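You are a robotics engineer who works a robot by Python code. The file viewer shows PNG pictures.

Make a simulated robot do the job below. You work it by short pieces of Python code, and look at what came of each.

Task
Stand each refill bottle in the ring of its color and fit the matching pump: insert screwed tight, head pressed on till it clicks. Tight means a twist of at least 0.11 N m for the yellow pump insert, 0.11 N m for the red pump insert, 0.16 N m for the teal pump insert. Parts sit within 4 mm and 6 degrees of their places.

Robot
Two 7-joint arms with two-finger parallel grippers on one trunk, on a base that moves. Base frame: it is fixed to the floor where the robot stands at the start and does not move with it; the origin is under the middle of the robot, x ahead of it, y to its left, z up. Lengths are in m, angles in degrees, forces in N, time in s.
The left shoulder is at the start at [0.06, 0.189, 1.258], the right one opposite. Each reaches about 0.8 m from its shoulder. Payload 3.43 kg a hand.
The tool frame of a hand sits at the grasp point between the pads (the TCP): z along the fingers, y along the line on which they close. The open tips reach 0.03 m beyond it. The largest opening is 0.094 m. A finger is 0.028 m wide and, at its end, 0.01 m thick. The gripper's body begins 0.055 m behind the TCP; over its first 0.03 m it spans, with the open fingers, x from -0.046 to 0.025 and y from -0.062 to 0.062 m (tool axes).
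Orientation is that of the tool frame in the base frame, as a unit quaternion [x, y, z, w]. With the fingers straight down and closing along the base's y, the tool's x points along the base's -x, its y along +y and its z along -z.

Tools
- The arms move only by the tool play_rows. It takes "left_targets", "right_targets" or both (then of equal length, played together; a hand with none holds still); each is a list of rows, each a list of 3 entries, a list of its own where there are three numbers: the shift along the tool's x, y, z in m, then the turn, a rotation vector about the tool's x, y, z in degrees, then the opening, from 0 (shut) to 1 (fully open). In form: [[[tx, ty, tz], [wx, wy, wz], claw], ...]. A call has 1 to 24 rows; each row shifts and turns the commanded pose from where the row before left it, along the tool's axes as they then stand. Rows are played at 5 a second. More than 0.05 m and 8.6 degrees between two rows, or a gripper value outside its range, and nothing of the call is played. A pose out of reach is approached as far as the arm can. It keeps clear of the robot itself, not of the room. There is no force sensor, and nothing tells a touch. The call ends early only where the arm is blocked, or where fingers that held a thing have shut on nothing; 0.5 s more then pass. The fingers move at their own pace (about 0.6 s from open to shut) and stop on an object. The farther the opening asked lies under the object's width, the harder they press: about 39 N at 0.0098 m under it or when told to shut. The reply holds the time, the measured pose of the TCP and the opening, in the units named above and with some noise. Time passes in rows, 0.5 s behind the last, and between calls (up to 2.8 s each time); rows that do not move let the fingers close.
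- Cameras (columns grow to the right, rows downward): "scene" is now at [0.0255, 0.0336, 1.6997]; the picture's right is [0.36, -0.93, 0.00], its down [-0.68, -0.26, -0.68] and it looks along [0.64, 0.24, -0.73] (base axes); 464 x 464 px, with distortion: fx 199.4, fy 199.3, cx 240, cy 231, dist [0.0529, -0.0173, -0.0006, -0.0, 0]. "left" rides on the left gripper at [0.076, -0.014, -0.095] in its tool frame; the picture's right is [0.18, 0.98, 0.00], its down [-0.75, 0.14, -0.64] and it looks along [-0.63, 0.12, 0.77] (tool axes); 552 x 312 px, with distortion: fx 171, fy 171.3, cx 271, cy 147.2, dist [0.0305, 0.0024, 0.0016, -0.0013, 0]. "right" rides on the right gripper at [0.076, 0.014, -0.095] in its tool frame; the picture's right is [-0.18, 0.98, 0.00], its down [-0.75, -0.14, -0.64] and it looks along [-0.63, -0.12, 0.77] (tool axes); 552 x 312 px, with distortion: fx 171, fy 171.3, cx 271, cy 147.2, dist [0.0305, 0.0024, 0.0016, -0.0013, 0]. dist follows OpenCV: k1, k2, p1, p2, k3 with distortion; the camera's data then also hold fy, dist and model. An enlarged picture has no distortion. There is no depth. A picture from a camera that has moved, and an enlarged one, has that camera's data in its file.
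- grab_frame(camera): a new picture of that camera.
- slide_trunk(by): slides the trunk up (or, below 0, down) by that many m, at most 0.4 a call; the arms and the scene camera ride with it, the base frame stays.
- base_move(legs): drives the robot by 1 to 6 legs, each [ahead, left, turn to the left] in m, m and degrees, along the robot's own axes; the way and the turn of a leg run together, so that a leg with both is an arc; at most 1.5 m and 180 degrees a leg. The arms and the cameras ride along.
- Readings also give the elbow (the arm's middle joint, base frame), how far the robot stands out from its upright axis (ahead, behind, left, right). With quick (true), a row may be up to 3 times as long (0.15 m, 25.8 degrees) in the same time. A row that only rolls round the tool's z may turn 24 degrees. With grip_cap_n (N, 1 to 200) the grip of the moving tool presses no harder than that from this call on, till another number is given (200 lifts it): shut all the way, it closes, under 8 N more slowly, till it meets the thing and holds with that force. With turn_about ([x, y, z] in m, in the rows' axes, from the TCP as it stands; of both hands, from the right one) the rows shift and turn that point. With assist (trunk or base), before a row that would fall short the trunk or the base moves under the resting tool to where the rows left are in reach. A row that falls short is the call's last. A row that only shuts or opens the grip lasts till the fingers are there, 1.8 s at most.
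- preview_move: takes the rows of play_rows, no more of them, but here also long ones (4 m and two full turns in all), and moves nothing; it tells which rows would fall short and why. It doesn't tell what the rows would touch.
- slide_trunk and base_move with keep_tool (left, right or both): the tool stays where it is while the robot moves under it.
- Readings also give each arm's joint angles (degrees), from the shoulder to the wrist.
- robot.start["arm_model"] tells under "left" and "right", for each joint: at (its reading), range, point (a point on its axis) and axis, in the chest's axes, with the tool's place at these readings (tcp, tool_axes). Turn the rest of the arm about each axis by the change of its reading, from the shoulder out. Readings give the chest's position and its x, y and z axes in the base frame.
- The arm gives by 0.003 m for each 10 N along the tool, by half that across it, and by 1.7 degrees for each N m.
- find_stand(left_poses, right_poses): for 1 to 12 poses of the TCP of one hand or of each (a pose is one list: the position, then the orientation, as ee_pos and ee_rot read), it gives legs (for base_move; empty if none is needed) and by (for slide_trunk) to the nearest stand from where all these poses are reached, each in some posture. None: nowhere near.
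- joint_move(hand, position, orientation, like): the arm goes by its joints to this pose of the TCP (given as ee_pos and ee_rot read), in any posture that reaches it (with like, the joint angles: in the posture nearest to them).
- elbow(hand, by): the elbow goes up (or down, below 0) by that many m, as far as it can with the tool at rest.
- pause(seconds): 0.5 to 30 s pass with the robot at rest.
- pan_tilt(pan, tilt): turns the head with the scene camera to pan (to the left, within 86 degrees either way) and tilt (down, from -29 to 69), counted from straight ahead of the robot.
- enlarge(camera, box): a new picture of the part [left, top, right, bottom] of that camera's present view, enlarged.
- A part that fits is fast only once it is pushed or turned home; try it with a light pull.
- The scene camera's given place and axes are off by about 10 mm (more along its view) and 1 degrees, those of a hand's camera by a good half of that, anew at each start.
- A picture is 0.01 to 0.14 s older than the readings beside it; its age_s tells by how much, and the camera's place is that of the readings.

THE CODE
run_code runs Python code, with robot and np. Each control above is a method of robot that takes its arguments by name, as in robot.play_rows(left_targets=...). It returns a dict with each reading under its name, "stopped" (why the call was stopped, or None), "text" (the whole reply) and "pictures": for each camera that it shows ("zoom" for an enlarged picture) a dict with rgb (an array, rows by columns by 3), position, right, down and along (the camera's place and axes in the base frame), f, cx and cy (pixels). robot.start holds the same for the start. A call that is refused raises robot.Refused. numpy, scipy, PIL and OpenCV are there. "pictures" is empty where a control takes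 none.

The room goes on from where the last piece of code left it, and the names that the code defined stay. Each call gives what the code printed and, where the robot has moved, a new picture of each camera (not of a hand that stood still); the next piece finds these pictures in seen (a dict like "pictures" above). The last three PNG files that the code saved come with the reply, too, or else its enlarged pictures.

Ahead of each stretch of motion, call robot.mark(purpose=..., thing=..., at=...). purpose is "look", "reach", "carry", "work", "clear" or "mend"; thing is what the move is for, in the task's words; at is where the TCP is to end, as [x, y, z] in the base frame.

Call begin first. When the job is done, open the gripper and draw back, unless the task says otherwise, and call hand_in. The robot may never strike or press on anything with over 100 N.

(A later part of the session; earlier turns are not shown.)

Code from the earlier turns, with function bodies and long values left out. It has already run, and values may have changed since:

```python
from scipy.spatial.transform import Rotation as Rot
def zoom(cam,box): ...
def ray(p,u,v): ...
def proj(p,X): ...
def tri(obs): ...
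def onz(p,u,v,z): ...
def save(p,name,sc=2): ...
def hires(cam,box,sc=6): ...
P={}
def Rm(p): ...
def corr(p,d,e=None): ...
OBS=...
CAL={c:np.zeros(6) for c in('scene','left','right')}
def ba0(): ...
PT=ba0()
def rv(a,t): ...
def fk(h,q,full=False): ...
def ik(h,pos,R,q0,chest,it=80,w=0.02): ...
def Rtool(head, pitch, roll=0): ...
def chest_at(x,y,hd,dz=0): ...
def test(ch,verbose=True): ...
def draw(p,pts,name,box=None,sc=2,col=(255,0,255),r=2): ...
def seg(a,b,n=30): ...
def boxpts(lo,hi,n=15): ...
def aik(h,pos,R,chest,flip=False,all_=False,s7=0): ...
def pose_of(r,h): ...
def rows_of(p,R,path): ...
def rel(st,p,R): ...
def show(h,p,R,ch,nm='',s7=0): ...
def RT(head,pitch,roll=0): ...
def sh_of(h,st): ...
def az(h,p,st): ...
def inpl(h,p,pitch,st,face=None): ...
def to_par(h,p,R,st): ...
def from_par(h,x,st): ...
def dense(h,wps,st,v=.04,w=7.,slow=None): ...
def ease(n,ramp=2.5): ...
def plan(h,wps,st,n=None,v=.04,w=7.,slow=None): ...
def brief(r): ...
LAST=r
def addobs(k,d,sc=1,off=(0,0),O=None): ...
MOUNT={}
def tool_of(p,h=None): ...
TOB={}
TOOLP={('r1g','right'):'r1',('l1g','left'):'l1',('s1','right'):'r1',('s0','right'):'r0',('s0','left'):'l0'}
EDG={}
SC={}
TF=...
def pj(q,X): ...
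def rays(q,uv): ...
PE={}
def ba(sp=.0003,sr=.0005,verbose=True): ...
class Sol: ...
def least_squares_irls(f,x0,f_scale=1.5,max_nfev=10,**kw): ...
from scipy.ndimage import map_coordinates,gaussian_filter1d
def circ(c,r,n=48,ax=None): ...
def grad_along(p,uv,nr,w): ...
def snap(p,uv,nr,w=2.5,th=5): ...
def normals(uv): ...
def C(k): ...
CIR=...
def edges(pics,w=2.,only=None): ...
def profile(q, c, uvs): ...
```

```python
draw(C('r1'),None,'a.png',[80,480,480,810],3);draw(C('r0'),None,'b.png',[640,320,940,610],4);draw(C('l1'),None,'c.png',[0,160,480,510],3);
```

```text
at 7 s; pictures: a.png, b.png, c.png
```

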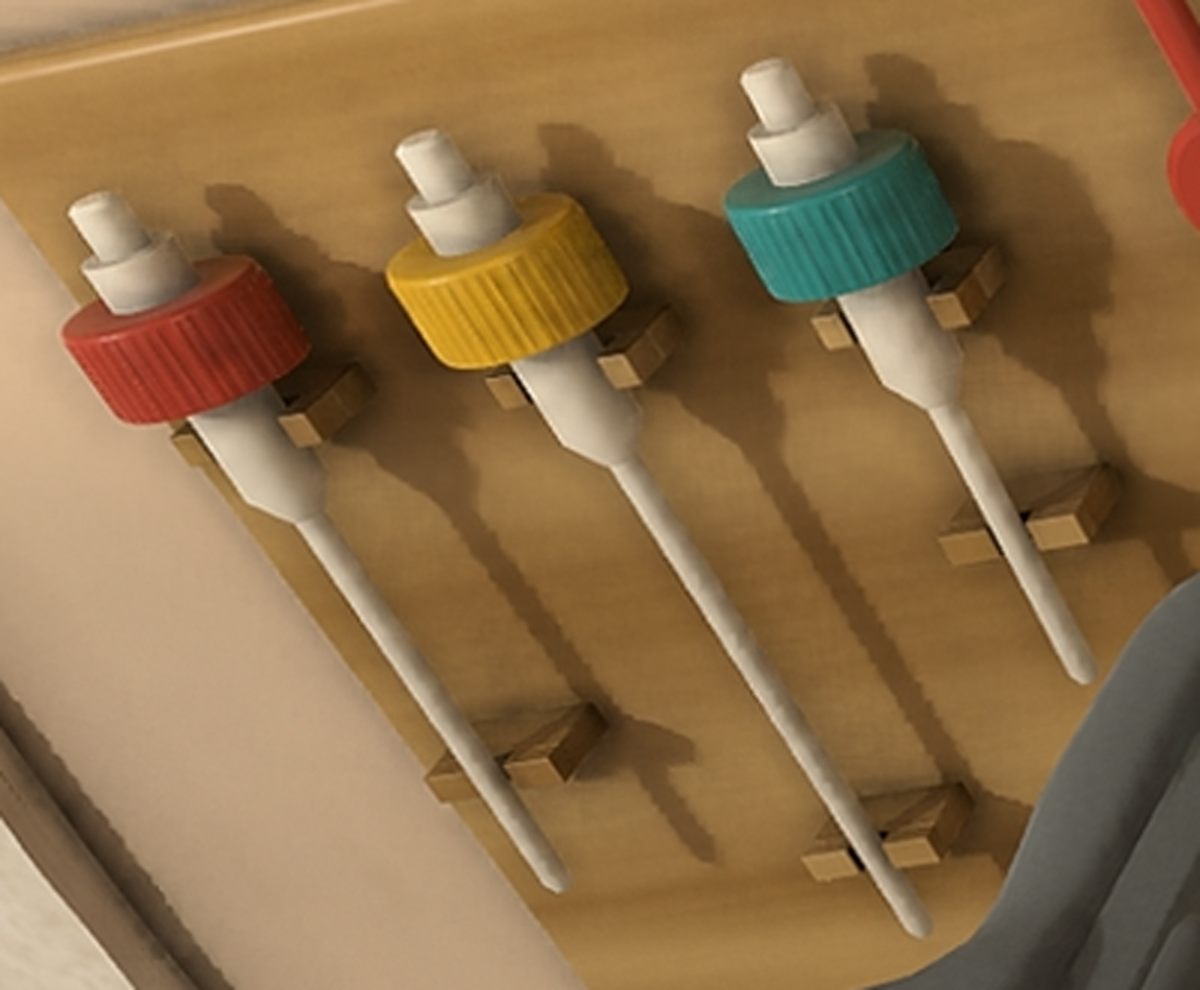

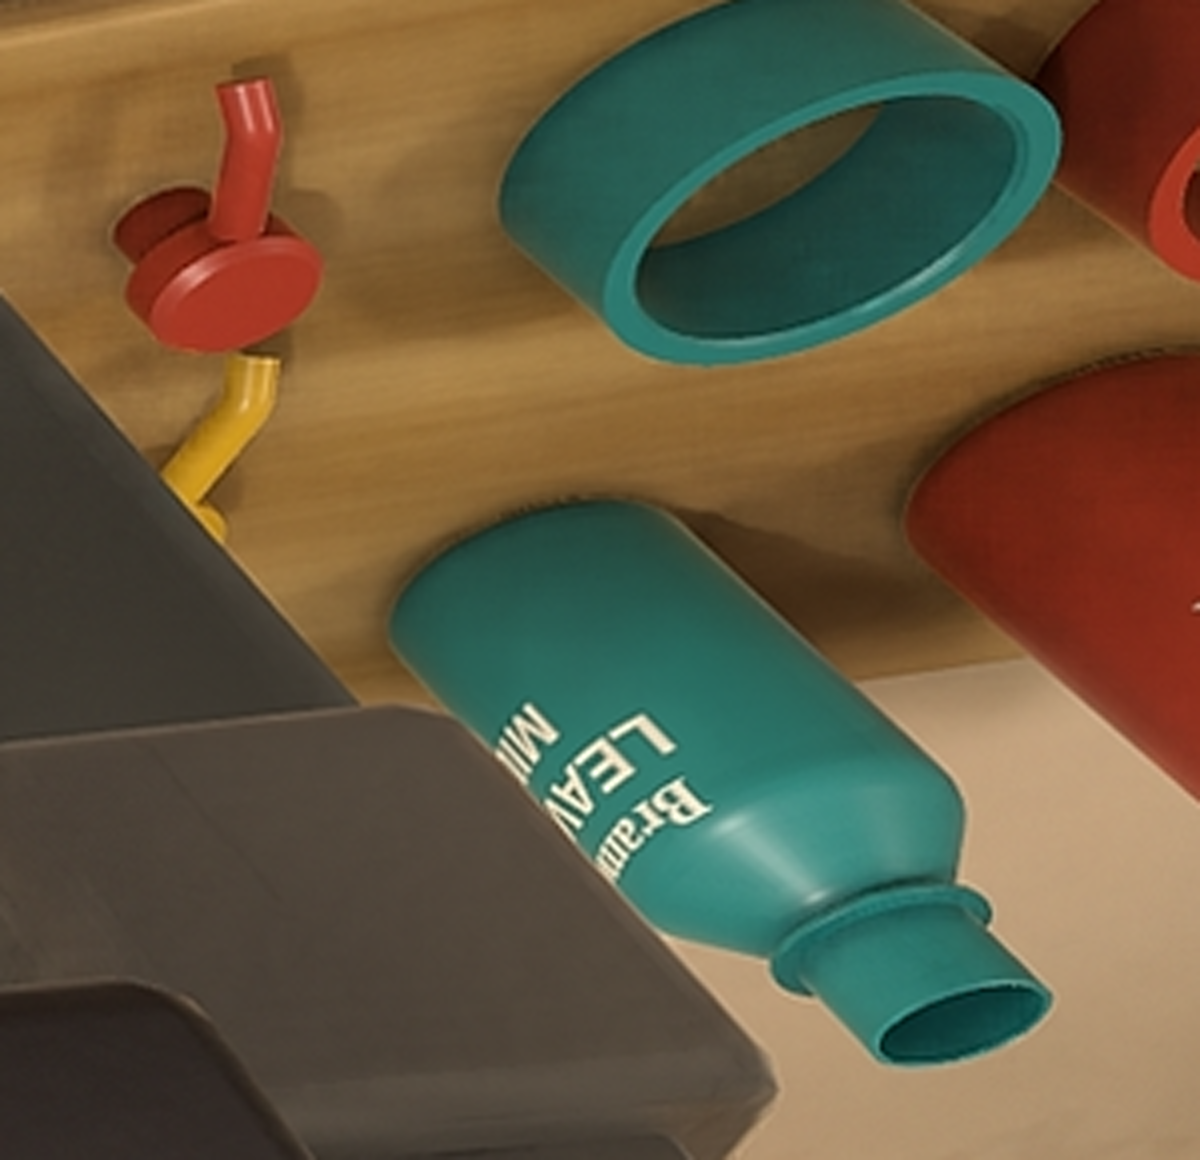

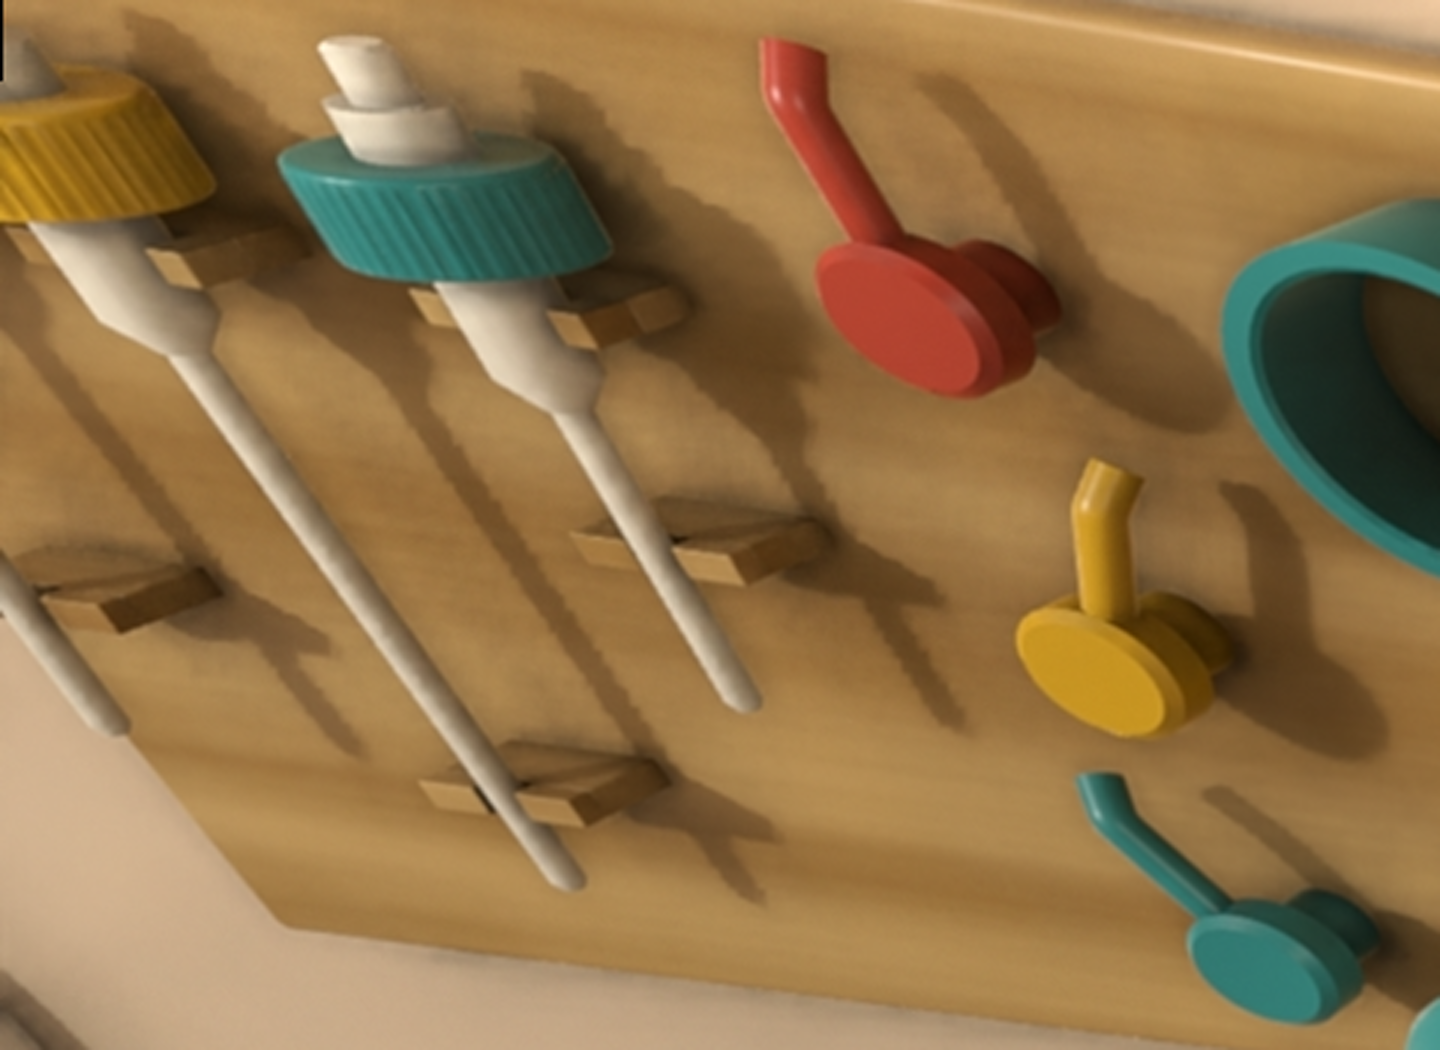

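```python
a=corr(robot.start['pictures']['scene'],CAL['scene']);b=corr(seen['scene'],CAL['scene'])
for u,v in(((159,117),(135,152)),((173,119),(158,149)),((167,128),(151,161)),((368,154),(371,130))): print(tri([(a,*u),(b,*v)]))
f4=lambda L:[((u+.5)/4-.5+640,(v+.5)/4-.5+320) for u,v in L]
print(profile(C('r0'),PT['t_mouth'],f4([(675,520),(800,640),(940,780),(964,810),(958,878),(992,912),(988,930),(1053,995),(392,635),(500,735),(650,925),(775,958),(775,980),(815,997),(880,1058)])))
BOT={'t':dict(r=.0246,h=.1085),'r':dict(r=.0288,h=.1337),'y':dict(r=.0268,h=.1574)}
def botpts(c,top,n=40):
    r=BOT[c]['r'];h=BOT[c]['h']
    return np.vstack([circ(top-[0,0,d],rr,n) for d,rr in((0,.0122),(.016,.0145),(.038,r),(h,r))])
G=np.vstack([botpts(c,PT[c+'_mouth']) for c in'try'])
draw(C('r0'),G,'a.png',[720,330,1192,610],3,r=1.5);draw(C('r1'),G,'b.png',[660,500,1160,850],2.5,r=1.5);
```

```text
(array([0.8302, 0.7482, 1.3886]), array([0.0011, 0.0011]))
(array([0.8331, 0.6739, 1.3896]), array([0.0018, 0.0018]))
(array([0.8227, 0.7103, 1.3516]), array([0.0038, 0.0038]))
(array([ 0.8934, -0.1594,  1.3407]), array([0.0009, 0.0009]))
[[0.0242 0.9292]
 [0.0239 0.9598]
 [0.0231 0.9918]
 [0.0223 0.9978]
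 [0.0145 1.0074]
 [0.0144 1.0144]
 [0.0122 1.0168]
 [0.012  1.0297]
 [0.0236 0.9247]
 [0.0214 0.9521]
 [0.0242 0.9951]
 [0.0134 1.0081]
 [0.0157 1.0115]
 [0.013  1.0164]
 [0.0122 1.0291]]
at 7 s; pictures: a.png, b.png
```

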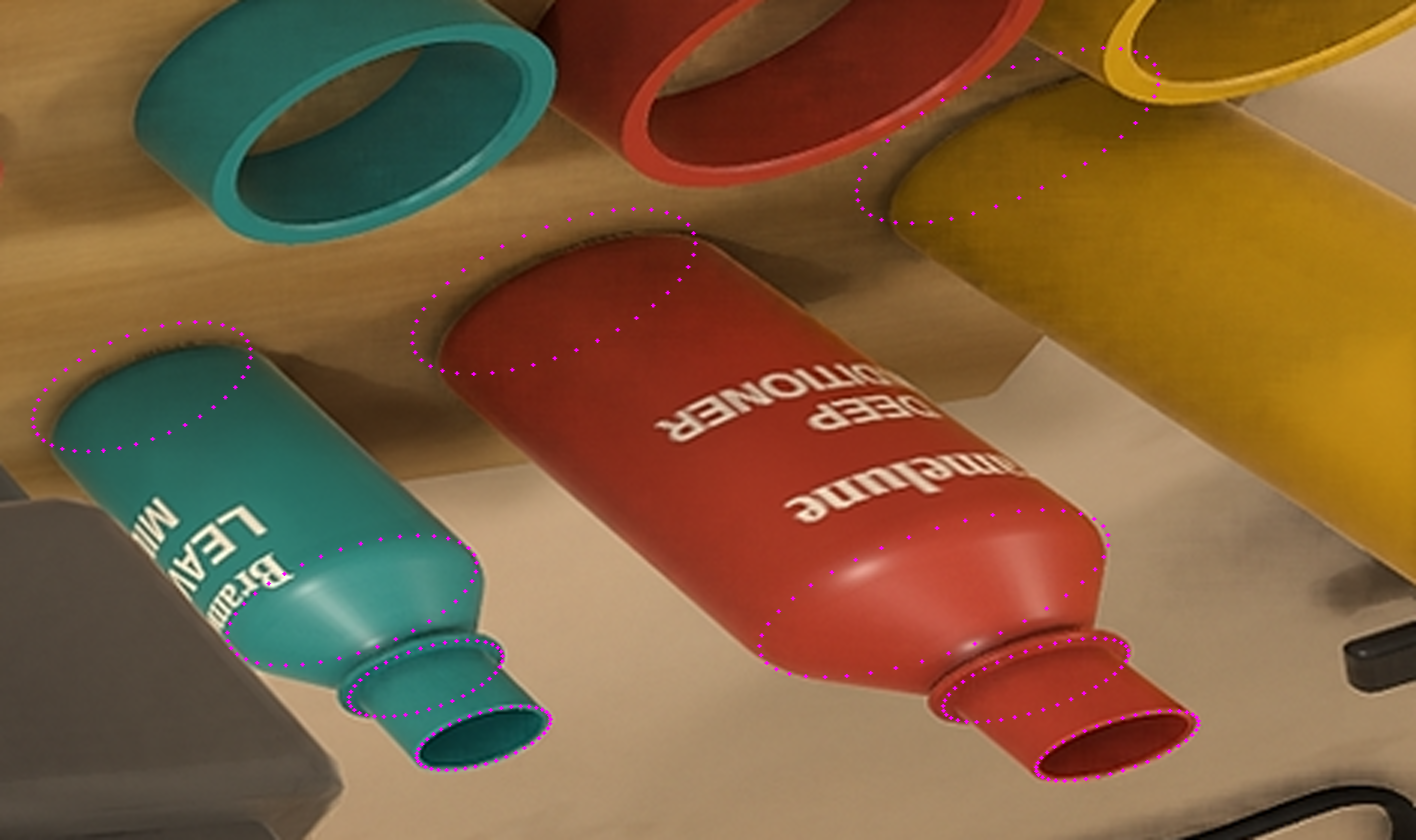

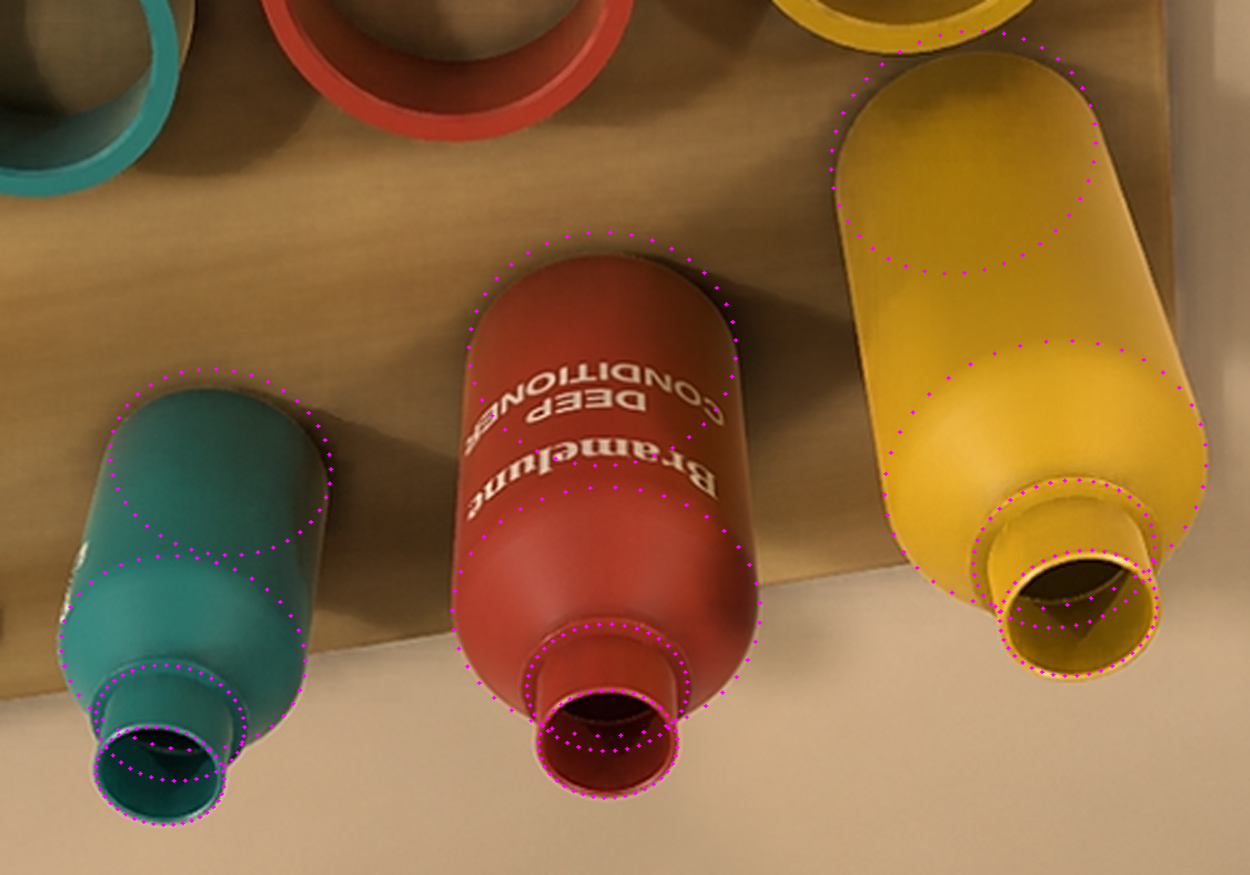

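```python
BOT={'t':dict(r=.024,h=.1085),'r':dict(r=.0283,h=.1337),'y':dict(r=.0262,h=.1574)}
ST=(.1813,.5191,4.07,.1);GM=.094
def meas(h):
    p=robot.grab_frame(camera=h)['pictures'][h];return tool_of(p,h)
CMD={h:(*meas(h),1.) for h in('left','right')}
def err(h):
    p,R=meas(h);return (p-CMD[h][0])*1000,Rot.from_matrix(R@CMD[h][1].T).as_rotvec(degrees=True)
def rebase(h): CMD[h]=(*meas(h),CMD[h][2])
def pad(path,n): return list(path)+[path[-1]]*(n-len(path))
def preview(**paths):
    n=max(len(p) for p in paths.values());idx=np.unique(np.round(np.linspace(0,n-1,min(n,24))).astype(int))
    return robot.preview_move(**{h+'_targets':rows_of(*CMD[h][:2],[pad(p,n)[i] for i in idx]) for h,p in paths.items()})['text']
def play(check=True,quiet=False,opts={},**paths):
    global LAST
    if check:
        t=preview(**paths)
        if 'every row' not in t: raise RuntimeError(t)
    n=max(len(p) for p in paths.values());paths={h:pad(p,n) for h,p in paths.items()};nc=int(np.ceil(n/24));cuts=np.round(np.linspace(0,n,nc+1)).astype(int)
    for a,b in zip(cuts,cuts[1:]):
        r=LAST=robot.play_rows(**{h+'_targets':rows_of(*CMD[h][:2],p[a:b]) for h,p in paths.items()},**opts)
        for h,p in paths.items(): CMD[h]=(np.array(p[b-1][0]),p[b-1][1],p[b-1][2])
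        if r['stopped']: print(r['text']);raise RuntimeError(r['stopped'])
    if not quiet:
        print('t',r['time_s'],'rows',n,'chest z',r['chest position'][2])
        for h in paths:
            e=err(h);print(' ',h,'cmd',CMD[h][0],'err mm',np.round(e[0],2),'deg',np.round(e[1],2),'gap',r[h+'_finger_gap'],r[h+'_joint angles'])
    return r
def go(h,*wps,**kw): return plan(h,[CMD[h]]+list(wps),ST,**kw)
def hold_pose(c,z,back=0.,hd=-26,pt=15):
    R=RT(hd,pt);return np.r_[c[:2],z]-(0.012+back)*R[:,2],R
print(CMD)
m=PT['t_mouth']
Rr=go('right',(*inpl('right',[.66,.49,1.19],90,ST),.7),(*inpl('right',m+[0,0,.065],90,ST),.045/GM))
L=go('left',(*inpl('left',[.52,.68,1.17],72,ST),1),(*inpl('left',[.54,.54,1.06],36,ST),.8),(*hold_pose(PT['t_ring'],.976,.065),.066/GM),v=.055,w=10)
print(len(Rr),len(L),preview(left=L,right=Rr))
for x in L[::3]: show('left',x[0],x[1],chest_at(*ST))
```

```text
{'left': (array([0.4588, 0.8233, 1.3056]), array([[-0.9975, -0.0709, -0.0019],
       [-0.0709,  0.9975, -0.0012],
       [ 0.002 , -0.0011, -1.    ]]), 1.0), 'right': (array([0.5278, 0.5537, 1.3144]), array([[-0.9974, -0.0715, -0.0012],
       [-0.0715,  0.9974, -0.0013],
       [ 0.0013, -0.0012, -1.    ]]), 1.0)}
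13 17 every row is in reach
         [ 20.   4.  -4. 137.   0.  44. -20.] m 10 phi (132, 136)
         [  4.  -0.  19. 132.   0.  22.  -7.] m 15 phi (144, 154)
         [-12.   2.  39. 126.   0.  -7.  -0.] m 20 phi (157, 175)
         [-25.  11.  58. 116.   0. -44.   0.] m 29 phi (169, 200)
         [-35.  41.  57. 103.   1. -78.   0.] m 37 phi (184, 214)
         [-47.  57.  66.  68.  15. -85.   3.] m 29 phi (180, 206)
at 7 s; pictures: scene
```

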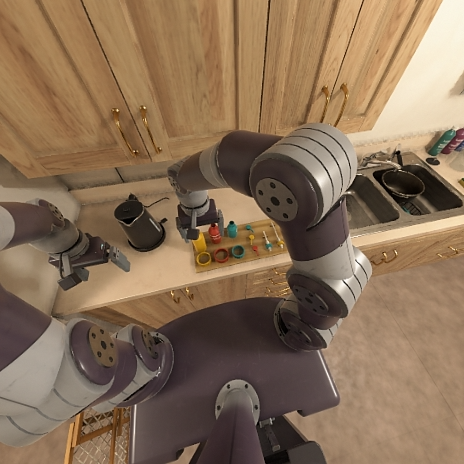

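```python
def cloud(h,g):
    a=g*GM/2;o=[]
    for s in(1,-1):
        for lo,hi in(([-.014,a,.008],[.014,a+.01,.029]),([-.016,a,-.055],[.016,a+.015,.008])): o.append(boxpts(lo,hi,5)*[1,s,1])
    nf=sum(len(x) for x in o)
    o.append(boxpts([-.046,-.05,-.11],[.027,.05,-.055],9))
    t,M=MOUNT[h];o.append(boxpts([-.015,-.015,-.026],[.015,.015,.002],4)@M.T+t)
    for z_ in(-.12,-.16,-.2,-.24): o.append(circ([0,0,z_],.047,12))
    return np.vstack(o),nf
def dcyl(X,c,r,z1,z0=0):
    a=np.linalg.norm(X[:,:2]-np.array(c)[:2],axis=1)-r;b=np.maximum(X[:,2]-z1,z0-X[:,2]);return np.where((a>0)&(b>0),np.hypot(a,b),np.maximum(a,b))
def dslab(X,x0,z1):
    a=(x0-.067*(X[:,1]-.466))-X[:,0];b=X[:,2]-z1;return np.where((a>0)&(b>0),np.hypot(a,b),np.maximum(a,b))
MOUTH={c:PT[c+'_mouth'].copy() for c in'try'};PUMP={}
def clear(h,path):
    best={};zb=PT['t_ring'][2]-.03
    for i,(p,R,g) in enumerate(path):
        X,nf=cloud(h,g);X=X@R.T+p
        d={'counter':dslab(X,.547,zb-.012),'board':dslab(X,.586,zb),'cupb':np.maximum(.81-X[:,0],1.34-X[:,2])}
        for c in'try':
            d[c+'ring']=dcyl(X,PT[c+'_ring'],SC[c+'_ro'],zb+.03);m=MOUTH[c]
            d[c+'bot']=np.minimum(dcyl(X,m,BOT[c]['r'],m[2]-.03),dcyl(X,m,.0122,m[2]))
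            if c in PUMP: d[c+'pump']=np.minimum(dcyl(X,m,.017,m[2]+.045),dcyl(X,m+.03*rv([0,0,1],PUMP[c])[:,0],.015,m[2]+.043,m[2]+.025))
        for k,v in d.items():
            if v.min()<best.get(k,(9,))[0]: best[k]=(round(float(v.min()),4),i,'finger' if v.argmin()<nf else 'body')
    print(h,{k:v for k,v in best.items() if v[0]<.03})
clear('left',L);clear('right',Rr);clear('left',[(*hold_pose(PT['t_ring'],.976),.066/GM)])
robot.mark(purpose='reach',thing='teal refill bottle',at=[float(v) for v in m+[0,0,.016]])
Rr=go('right',(*inpl('right',[.66,.49,1.19],90,ST),.7),(*inpl('right',m+[0,0,.065],90,ST),.045/GM),n=17)
r=play(left=L,right=Rr)
```

```text
left {'rring': (0.025, 16, 'finger')}
right {'cupb': (0.0102, 12, 'body')}
left {'counter': (0.0126, 0, 'body'), 'tring': (0.0093, 0, 'finger'), 'rring': (0.0132, 0, 'finger')}
t 11.4 rows 17 chest z 1.3576
  left cmd [0.5731 0.4667 0.9959] err mm [ 0.56 -0.4   0.35] deg [-0.07 -0.04  0.13] gap 0.0651 [-47.6, 60.8, 61.1, 70.7, 17.1, -87.1, 3.7]
  right cmd [0.754  0.4477 1.0939] err mm [-1.84 -1.75  0.78] deg [ 0.05 -0.12 -0.07] gap 0.046 [-8.6, 57.7, 10.5, 67.1, 0.1, 44.5, -0.1]
at 11 s; pictures: scene, right, left
```

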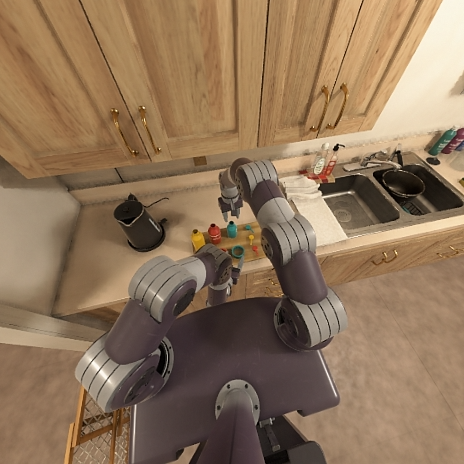

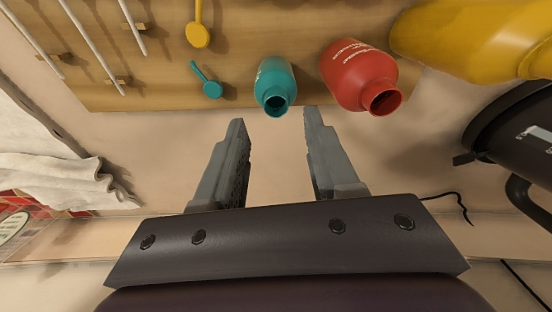

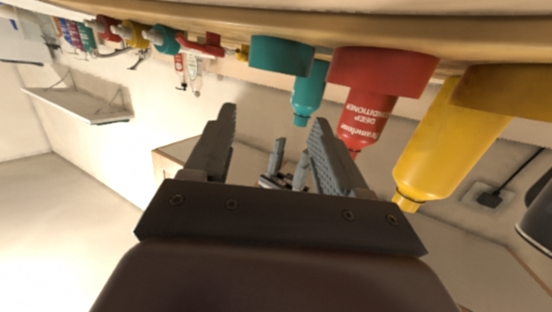

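```python
P['r2']=hires('right',[0,0,420,150],4);P['l2']=hires('left',[60,5,450,225],4);P['s2']=hires('scene',[185,160,275,285])
def model_pts(): return np.vstack([circ(PT[n],SC[rn],32) for n,rn in CIR]+[[PT[n]] for n in PT])
for k in('r2','l2','s2'): draw(C(k),model_pts(),k+'.png',None,1 if k!='s2' else 1.5,r=1.2);print(k,P[k]['rgb'].shape,P[k]['position'],P[k]['sd'],seen[P[k]['cam']]['position'])
print(err('right'),err('left'),LAST['right_ee_pos'],LAST['left_ee_pos'])
```

```text
r2 (593, 1613, 3) [0.6744 0.4429 1.1897] [0. 0. 0.] [0.6744 0.4429 1.1897]
l2 (871, 1519, 3) [0.467  0.5023 0.9471] [0. 0. 0.] [0.467  0.5023 0.9471]
s2 (747, 538, 3) [0.201  0.4997 1.7859] [0. 0. 0.] [0.201  0.4997 1.7859]
(array([-1.8444, -1.7477,  0.7843]), array([ 0.0478, -0.1163, -0.0734])) (array([ 0.5629, -0.4042,  0.3487]), array([-0.0717, -0.0387,  0.1311])) [0.7529, 0.4454, 1.0949] [0.5731, 0.4667, 0.9968]
at 11 s; pictures: r2.png, l2.png, s2.png
```

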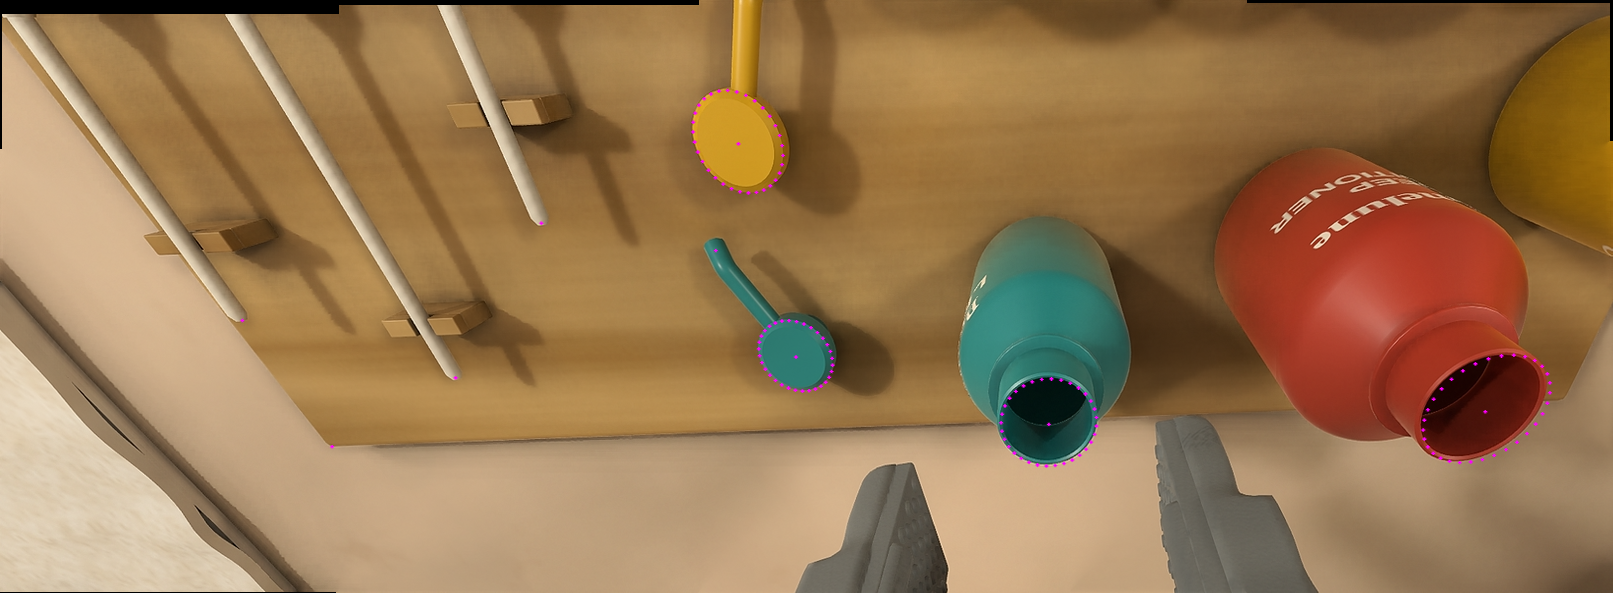

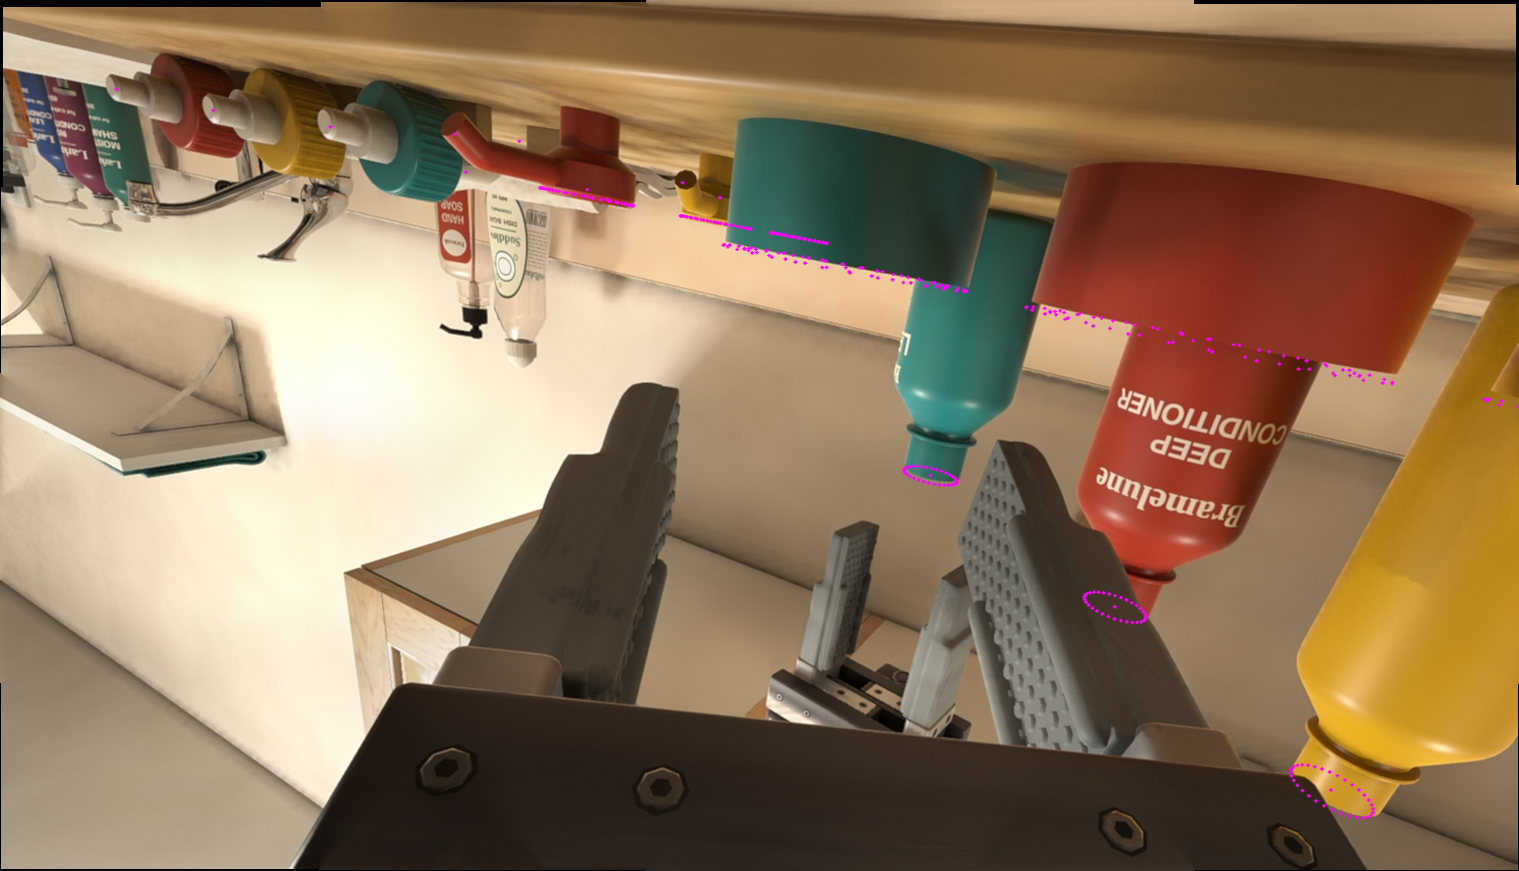

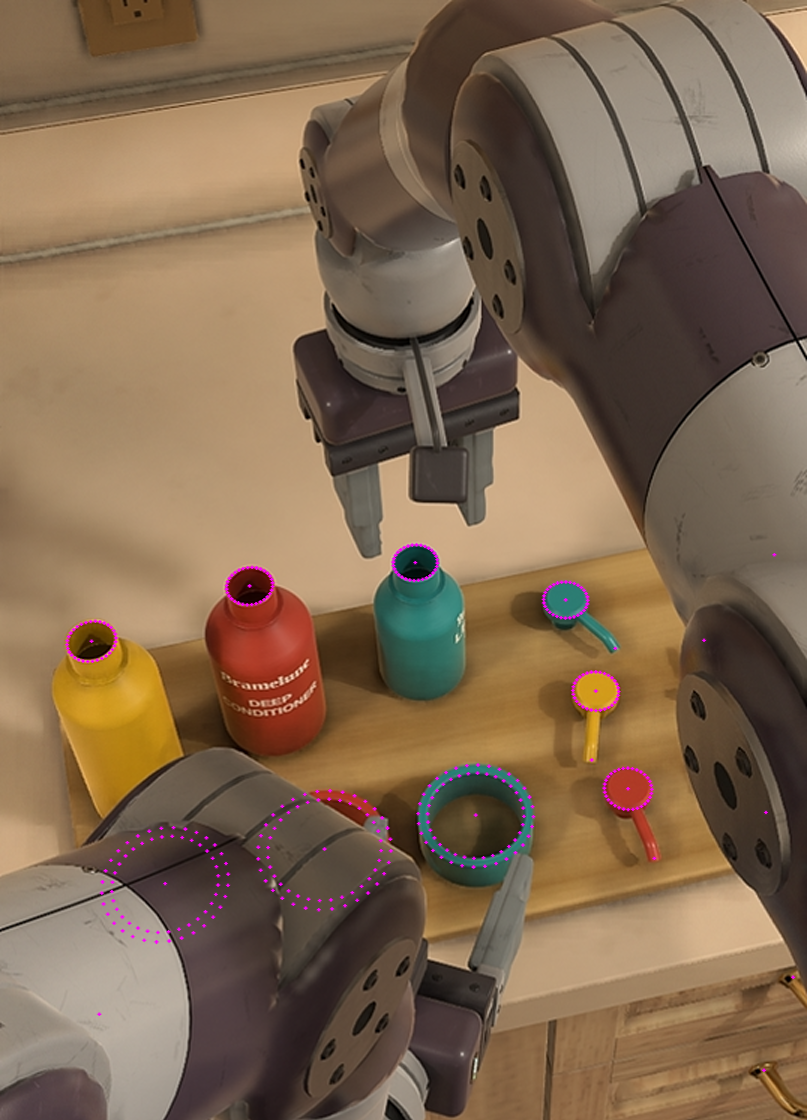

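```python
def mid(k,a,b):
    d=rays(P[k],np.array([a,b],float));d/=np.linalg.norm(d,axis=1)[:,None];return tuple(pj(P[k],P[k]['position']+d.sum(0))[0])
addobs('l2',dict(t_ring=mid('l2',(726,240),(969,287)),r_ring=mid('l2',(1033,300),(1396,374)),r_stem=(113,87),y_stem=(210,107),t_stem=(327,122),t_mouth=(934,475)))
addobs('r2',dict(t_mouth=(1048,420),r_mouth=(1480,406),y_head=(737,141),t_head=(796,356),t_tip=(540,221),y_tip=(453,376),r_tip=(239,318),bBR=(331,445)))
addobs('s2',dict(t_mouth=(415,563),r_mouth=(249,586),y_mouth=(92,641),t_head=(566,600),y_head=(595,691),r_head=(628,789),t_ring=(475,816)),1.5)
import inspect
def ba(sp=.0003,sr=.0005,verbose=True,loose=True):
    for n in OBS:
        if n not in PT and len(OBS[n])>1: PT[n]=tri([(corr(P[k],CAL[P[k]['cam']]),*uv) for k,uv in OBS[n].items()])[0]
    pics=sorted({k for O in(OBS,TOB,EDG) for n in O for k in O[n]})
    blocks=[(CAL,c) for c in CAL]+[(PT,n) for n in PT if n in OBS]+[(TF,n) for n in TF]+[(SC,n) for n in SC]
    for k in pics: PE.setdefault(k.rstrip('g'),np.zeros(6))
    blocks+=[(PE,k) for k in PE]
    x0=np.concatenate([np.atleast_1d(D[n]) for D,n in blocks]);sz=np.cumsum([0]+[np.size(D[n]) for D,n in blocks])
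    TP={kh:tool_of(P[v]) for kh,v in TOOLP.items()}
    def f(x,lab=False):
        for i,(D,n) in enumerate(blocks): D[n]=x[sz[i]:sz[i+1]].copy() if D is not SC else x[sz[i]]
        Q={k:corr(P[k],CAL[P[k]['cam']],PE[k.rstrip('g')]) for k in pics};r=[];L=[]
        ed={(e[0],k) for e in EDG for k in EDG[e]}
        for n in OBS:
            if n not in PT: continue
            for k,uv in OBS[n].items(): r.append((pj(Q[k],PT[n])[0]-uv)/(20 if (n,k) in ed else 1.2 if k=='l2' else 2.5 if('spout' in n or 'stem' in n or 'tip' in n or n[0]=='h') else 1.5));L.append((n,k))
        for (n,sg,h),o in TOB.items():
            X=(TF['tip']*[1 if n=='tp' else -1,sg,1]) if n[0]=='t' else TF[n]*[1,sg,1]
            for k,uv in o.items():
                tp,tR=TP[k,h];q=Q[k] if P[k]['cam']!=h else corr(P[k],CAL[h])
                r.append((pj(q,tp+tR@X)[0]-uv)/(2 if n[0]=='t' else 1.));L.append((n,sg,h,k))
        for (n,rn),o in EDG.items():
            for k,uv in o.items():
                q=Q[k];d=rays(q,uv);X=q['position']+d*((PT[n][2]-q['position'][2])/d[:,2])[:,None];v=X-PT[n];ln=np.linalg.norm(v,axis=1);v/=ln[:,None]
                Cc=PT[n]+v*SC[rn];a=pj(q,Cc);t=pj(q,Cc+1e-4*np.c_[-v[:,1],v[:,0],0*ln])-a;t/=np.linalg.norm(t,axis=1)[:,None]
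                r.append(((uv-a)[:,0]*t[:,1]-(uv-a)[:,1]*t[:,0])/1.5);L.append((n,rn,k))
        for c in CAL: r.append(CAL[c]/((1 if c=='scene' else .55)*np.array([.007,.007,.015,.012,.012,.012])));L.append(c)
        for k in PE: r.append(PE[k]/np.array([sp]*3+[sr]*3));L.append(k)
        r.append((TF['tip'][1:]-[.047,.03])/[.001,.002]);L.append('tip')
        return list(zip(L,r)) if lab else np.concatenate(r)
    sol=least_squares_irls(f,x0,max_nfev=6)
    out=f(sol.x,True);cov=np.linalg.pinv(sol.jac.T@sol.jac);sd=np.sqrt(np.diag(cov))
    if verbose:
        print('cost',sol.cost,len(sol.fun),len(x0))
        for i,(D,n) in enumerate(blocks):
            if D is CAL: print(n,D[n][:3]*1000,np.degrees(D[n][3:]),'sd',np.round(sd[sz[i]:sz[i+1]]*1000,1))
            elif D is not PE: print(n,np.round(D[n],4),np.round(sd[sz[i]:sz[i+1]]*1000,1))
        print([(l,round(float(np.sqrt(np.mean(r**2))),1)) for l,r in out if np.sqrt(np.mean(r**2))>1.3])
ba(verbose=False);edges(['s0','r0','l0','s1','r1','l1','s2','r2']);ba()
print({k:np.round(v*1000,1) for k,v in PE.items()})
draw(C('l2'),model_pts(),'a.png',[90,30,660,230],2.7,r=1.2);draw(C('r2'),model_pts(),'b.png',[660,60,1600,500],1.6,r=1.2);
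```

```text
cost 107.86164378506557 1762 167
scene [  6.7548   3.5308 -22.3648] [ 0.0632 -0.5018 -0.3068] sd [0.5 0.8 0.7 0.9 0.7 0.8]
left [-3.2289 -1.7586 -3.2112] [-0.4546  0.0143  0.5039] sd [0.1 0.5 0.4 1.  0.7 0.6]
right [-2.0041 -4.3605  5.6493] [-0.0671 -0.4332 -0.2515] sd [0.1 0.5 0.4 1.1 0.6 0.5]
h1l [0.5804 0.2534 0.7986] [2.4 1.2 3.8]
h2l [0.5804 0.252  0.6425] [1.4 1.1 3.1]
h2r [0.5918 0.0924 0.6418] [1.5 1.6 3.2]
bFR [0.6134 0.1266 0.9196] [0.8 0.7 1.1]
bBR [0.8305 0.144  0.9216] [0.8 0.8 0.9]
r_tip [0.7677 0.1684 0.9439] [0.9 1.2 1.2]
r_head [0.6447 0.3493 0.9439] [0.4 0.3 0.5]
r_spout [0.6048 0.3427 0.9359] [0.8 0.7 1.1]
t_ring [0.6399 0.4341 0.9486] [0.4 0.2 0.4]
t_mouth [0.7539 0.4476 1.0276] [0.4 0.3 0.5]
r_mouth [0.7348 0.535  1.0527] [0.4 0.3 0.5]
cable [1.0688 0.784  0.921 ] [5.6 5.2 3.3]
r_stem [0.63   0.1575 0.9391] [0.7 1.1 0.6]
y_stem [0.625  0.2176 0.94  ] [0.7 0.9 0.6]
t_stem [0.6205 0.2773 0.9386] [0.7 0.8 0.5]
r_ring [0.6331 0.5165 0.9488] [0.4 0.2 0.4]
y_ring [0.6266 0.6014 0.949 ] [0.5 0.3 0.6]
t_head [0.7739 0.3595 0.9441] [0.5 0.3 0.6]
y_head [0.7093 0.3544 0.944 ] [0.4 0.3 0.6]
t_tip [0.733  0.2861 0.9435] [0.9 1.2 1.7]
y_tip [0.7878 0.23   0.941 ] [1.2 1.5 1.7]
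bFL [0.5723 0.6436 0.9191] [0.8 0.5 2. ]
y_spout [0.6708 0.3638 0.9347] [1.7 1.9 2.9]
t_spout [0.7418 0.3359 0.9347] [2.6 2.8 3.4]
y_mouth [0.6976 0.613  1.0764] [0.6 0.3 0.8]
so [ 0.0239  0.0393 -0.0641] [0.4 0.2 0.5]
si [ 0.0239  0.0216 -0.0641] [0.4 0.1 0.5]
bc [ 0.0234  0.0469 -0.0742] [0.4 0.2 0.5]
tip [0.0135 0.0475 0.0292] [0.2 0.2 0.8]
t_ri 0.0259 [0.1]
t_ro 0.031 [0.1]
r_ri 0.03 [0.1]
r_ro 0.0351 [0.1]
y_ri 0.0279 [0.1]
y_ro 0.033 [0.1]
m_o 0.0117 [0.1]
h_r 0.0129 [0.1]
[(('bFR', 'r0'), 2.3), (('t_mouth', 'l2'), 1.7), (('bFL', 's1'), 1.6)]
{'l0': array([-0.2,  0.2, -0.1,  0.2,  0.2,  0.2]), 'l1': array([ 0.2, -0.1,  0.2, -0.2, -0.5, -0.1]), 'r0': array([-0. , -0. , -0.1, -0.3,  0.1, -0. ]), 'r1': array([ 0.1,  0. ,  0. , -0.1, -0.1,  0.1]), 's0': array([ 0. , -0.1,  0. ,  0. , -0. , -0.2]), 's1': array([ 0. ,  0.1, -0. , -0. ,  0. ,  0.2]), 'l2': array([-0.1, -0.2, -0. ,  0.1,  0. , -0.2]), 'r2': array([ 0.1,  0.2,  0.1,  0.2,  0. , -0. ]), 's2': array([ 0. ,  0. , -0. ,  0. , -0. ,  0.1])}
at 11 s; pictures: a.png, b.png
```

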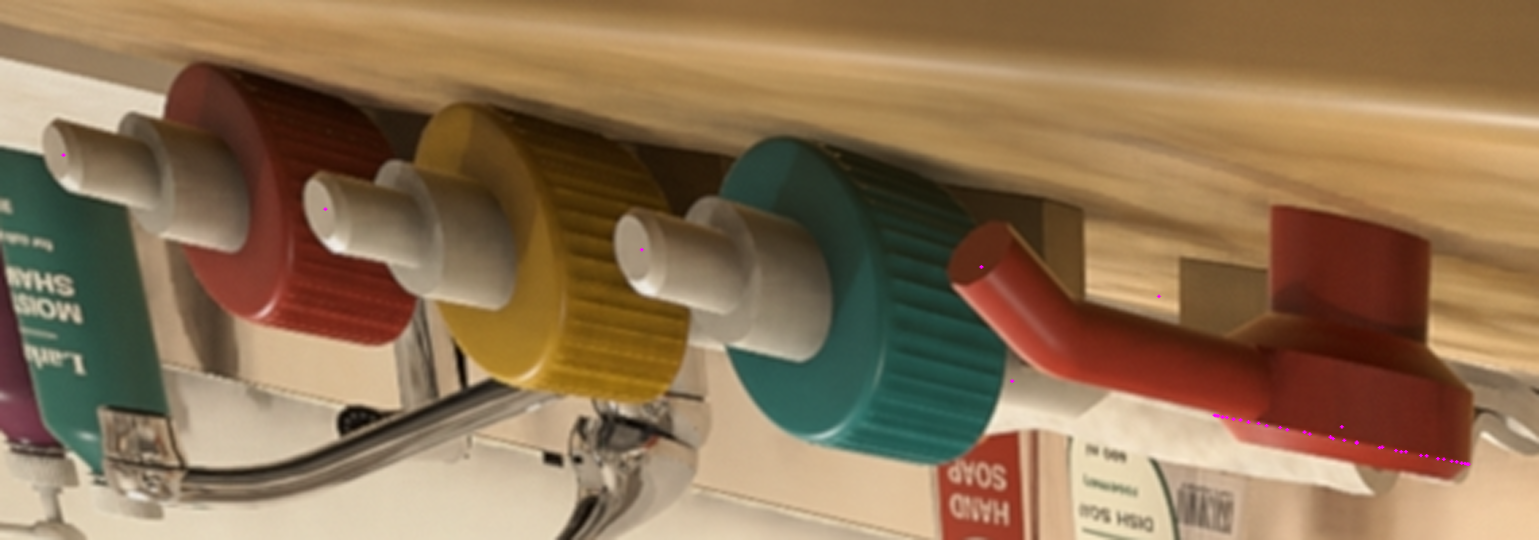

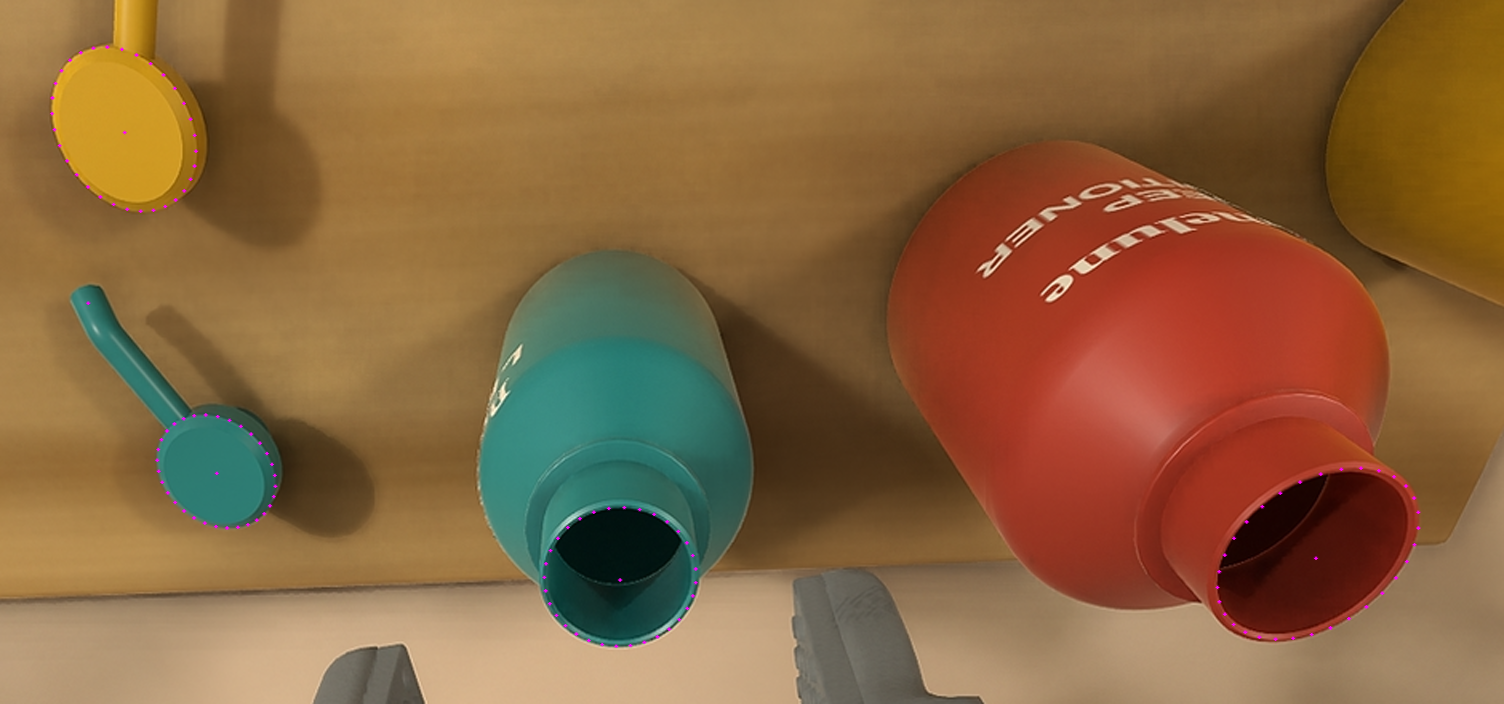

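```python
ZB=.9188
MOUTH={c:PT[c+'_mouth'].copy() for c in'try'}
rebase('right');rebase('left')
def line(h,p,R=None,g=None,n=None,v=.02):
    p0,R0,g0=CMD[h];R=R0 if R is None else R;g=g0 if g is None else g;p=np.array(p,float)
    w=Rot.from_matrix(R0.T@R).as_rotvec();n=n or int(np.ceil(max(np.linalg.norm(p-p0)/v,np.degrees(np.linalg.norm(w))/6)))+1
    return [(p0+s*(p-p0),R0@Rot.from_rotvec(s*w).as_matrix(),g0+s*(g-g0)) for s in ease(n,1.5)]
def grip(h,g,cap=None,quiet=False):
    return play(check=False,quiet=quiet,opts={} if cap is None else dict(grip_cap_n=cap),**{h:[(CMD[h][0],CMD[h][1],g)]})
def mark(pu,th,at): robot.mark(purpose=pu,thing=th,at=[round(float(v),4) for v in at])
m=PT['t_mouth']
mark('reach','teal refill bottle',m+[0,0,.0155])
play(right=line('right',*inpl('right',m+[0,0,.0155],90,ST)))
e=err('right')[0]
if np.abs(e).max()<1.5: grip('right',0,25)
```

```text
t 12.5 rows 4 chest z 1.3576
  right cmd [0.7539 0.4476 1.0431] err mm [ 1.54  0.07 -0.41] deg [ 0.05  0.27 -0.11] gap 0.046 [-8.7, 65.4, 10.9, 61.8, 0.2, 42.0, 0.0]
at 12 s; pictures: scene, right
```

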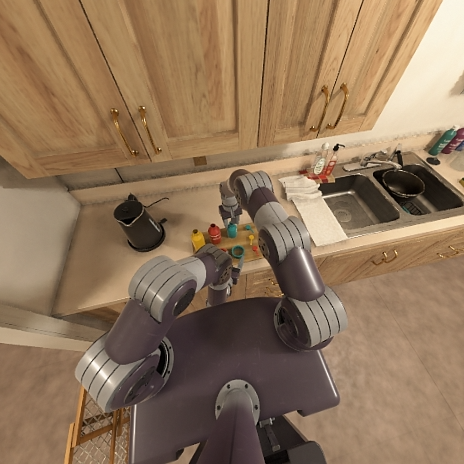

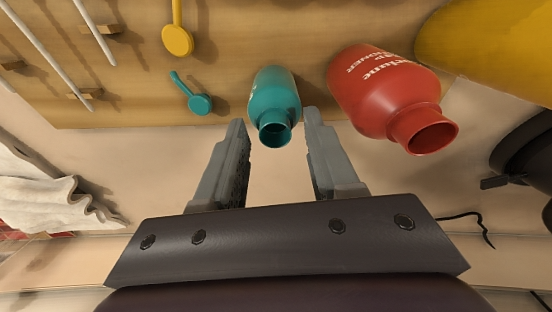

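```python
grip('right',0,25)
p,R=meas('right');HELD=(R.T@(PT['t_mouth']-p),R.T@np.array([0,0,-1.]))
print(HELD)
def place_pose(top,pitch=90):
    p,R=inpl('right',top,pitch,ST)
    for i in range(2): p=top-R@HELD[0];R=inpl('right',p,pitch,ST)[1]
    return p,R
top=np.r_[PT['t_ring'][:2],PT['t_mouth'][2]]
mark('carry','teal refill bottle',place_pose(top)[0])
Rr=go('right',(*place_pose(PT['t_mouth']+[-.012,-.001,.03]),0),(*place_pose((top+PT['t_mouth'])/2+[0,0,.047]),0),(*place_pose(top+[0,0,.037]),0),v=.025)
play(right=Rr)
P['r3']=hires('right',[215,35,345,165]);P['l3']=hires('left',[215,25,345,195])
def held_bottle(c):
    p,R=meas('right');t=p+R@HELD[0];a=R@HELD[1];r=BOT[c]['r'];h=BOT[c]['h']
    print('top',t,'bottom',t+a*h,'ring',PT[c+'_ring'])
    return np.vstack([circ(t+a*d,rr,40,a) for d,rr in((0,.012),(.017,.0145),(.04,r),(h-.005,r))]+[circ(PT[c+'_ring'],SC[c+s]) for s in('_ri','_ro')])
G=held_bottle('t');draw(C('r3'),G,'a.png',None,1.3,r=1.2);draw(C('l3'),G,'b.png',None,1,r=1.2);
```

```text
t 13.6 rows 1 chest z 1.3576
  right cmd [0.7539 0.4476 1.0431] err mm [-0.76 -1.18 -0.45] deg [ 0.11  0.15 -0.07] gap 0.0242 [-8.6, 65.2, 11.0, 62.0, 0.2, 41.7, -0.1]
(array([-0.001 ,  0.0009,  0.0151]), array([-0.0022, -0.0025,  1.    ]))
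t 15.9 rows 9 chest z 1.3576
  right cmd [0.6391 0.4329 1.0797] err mm [ 0.45  0.19 -0.37] deg [ 0.27  0.36 -0.38] gap 0.0242 [-10.3, 39.5, 24.2, 92.8, 0.6, 23.7, -0.2]
top [0.6402 0.4343 1.0643] bottom [0.6398 0.4346 0.9558] ring [0.6399 0.4341 0.9486]
at 16 s; pictures: scene, right, a.png, b.png
```

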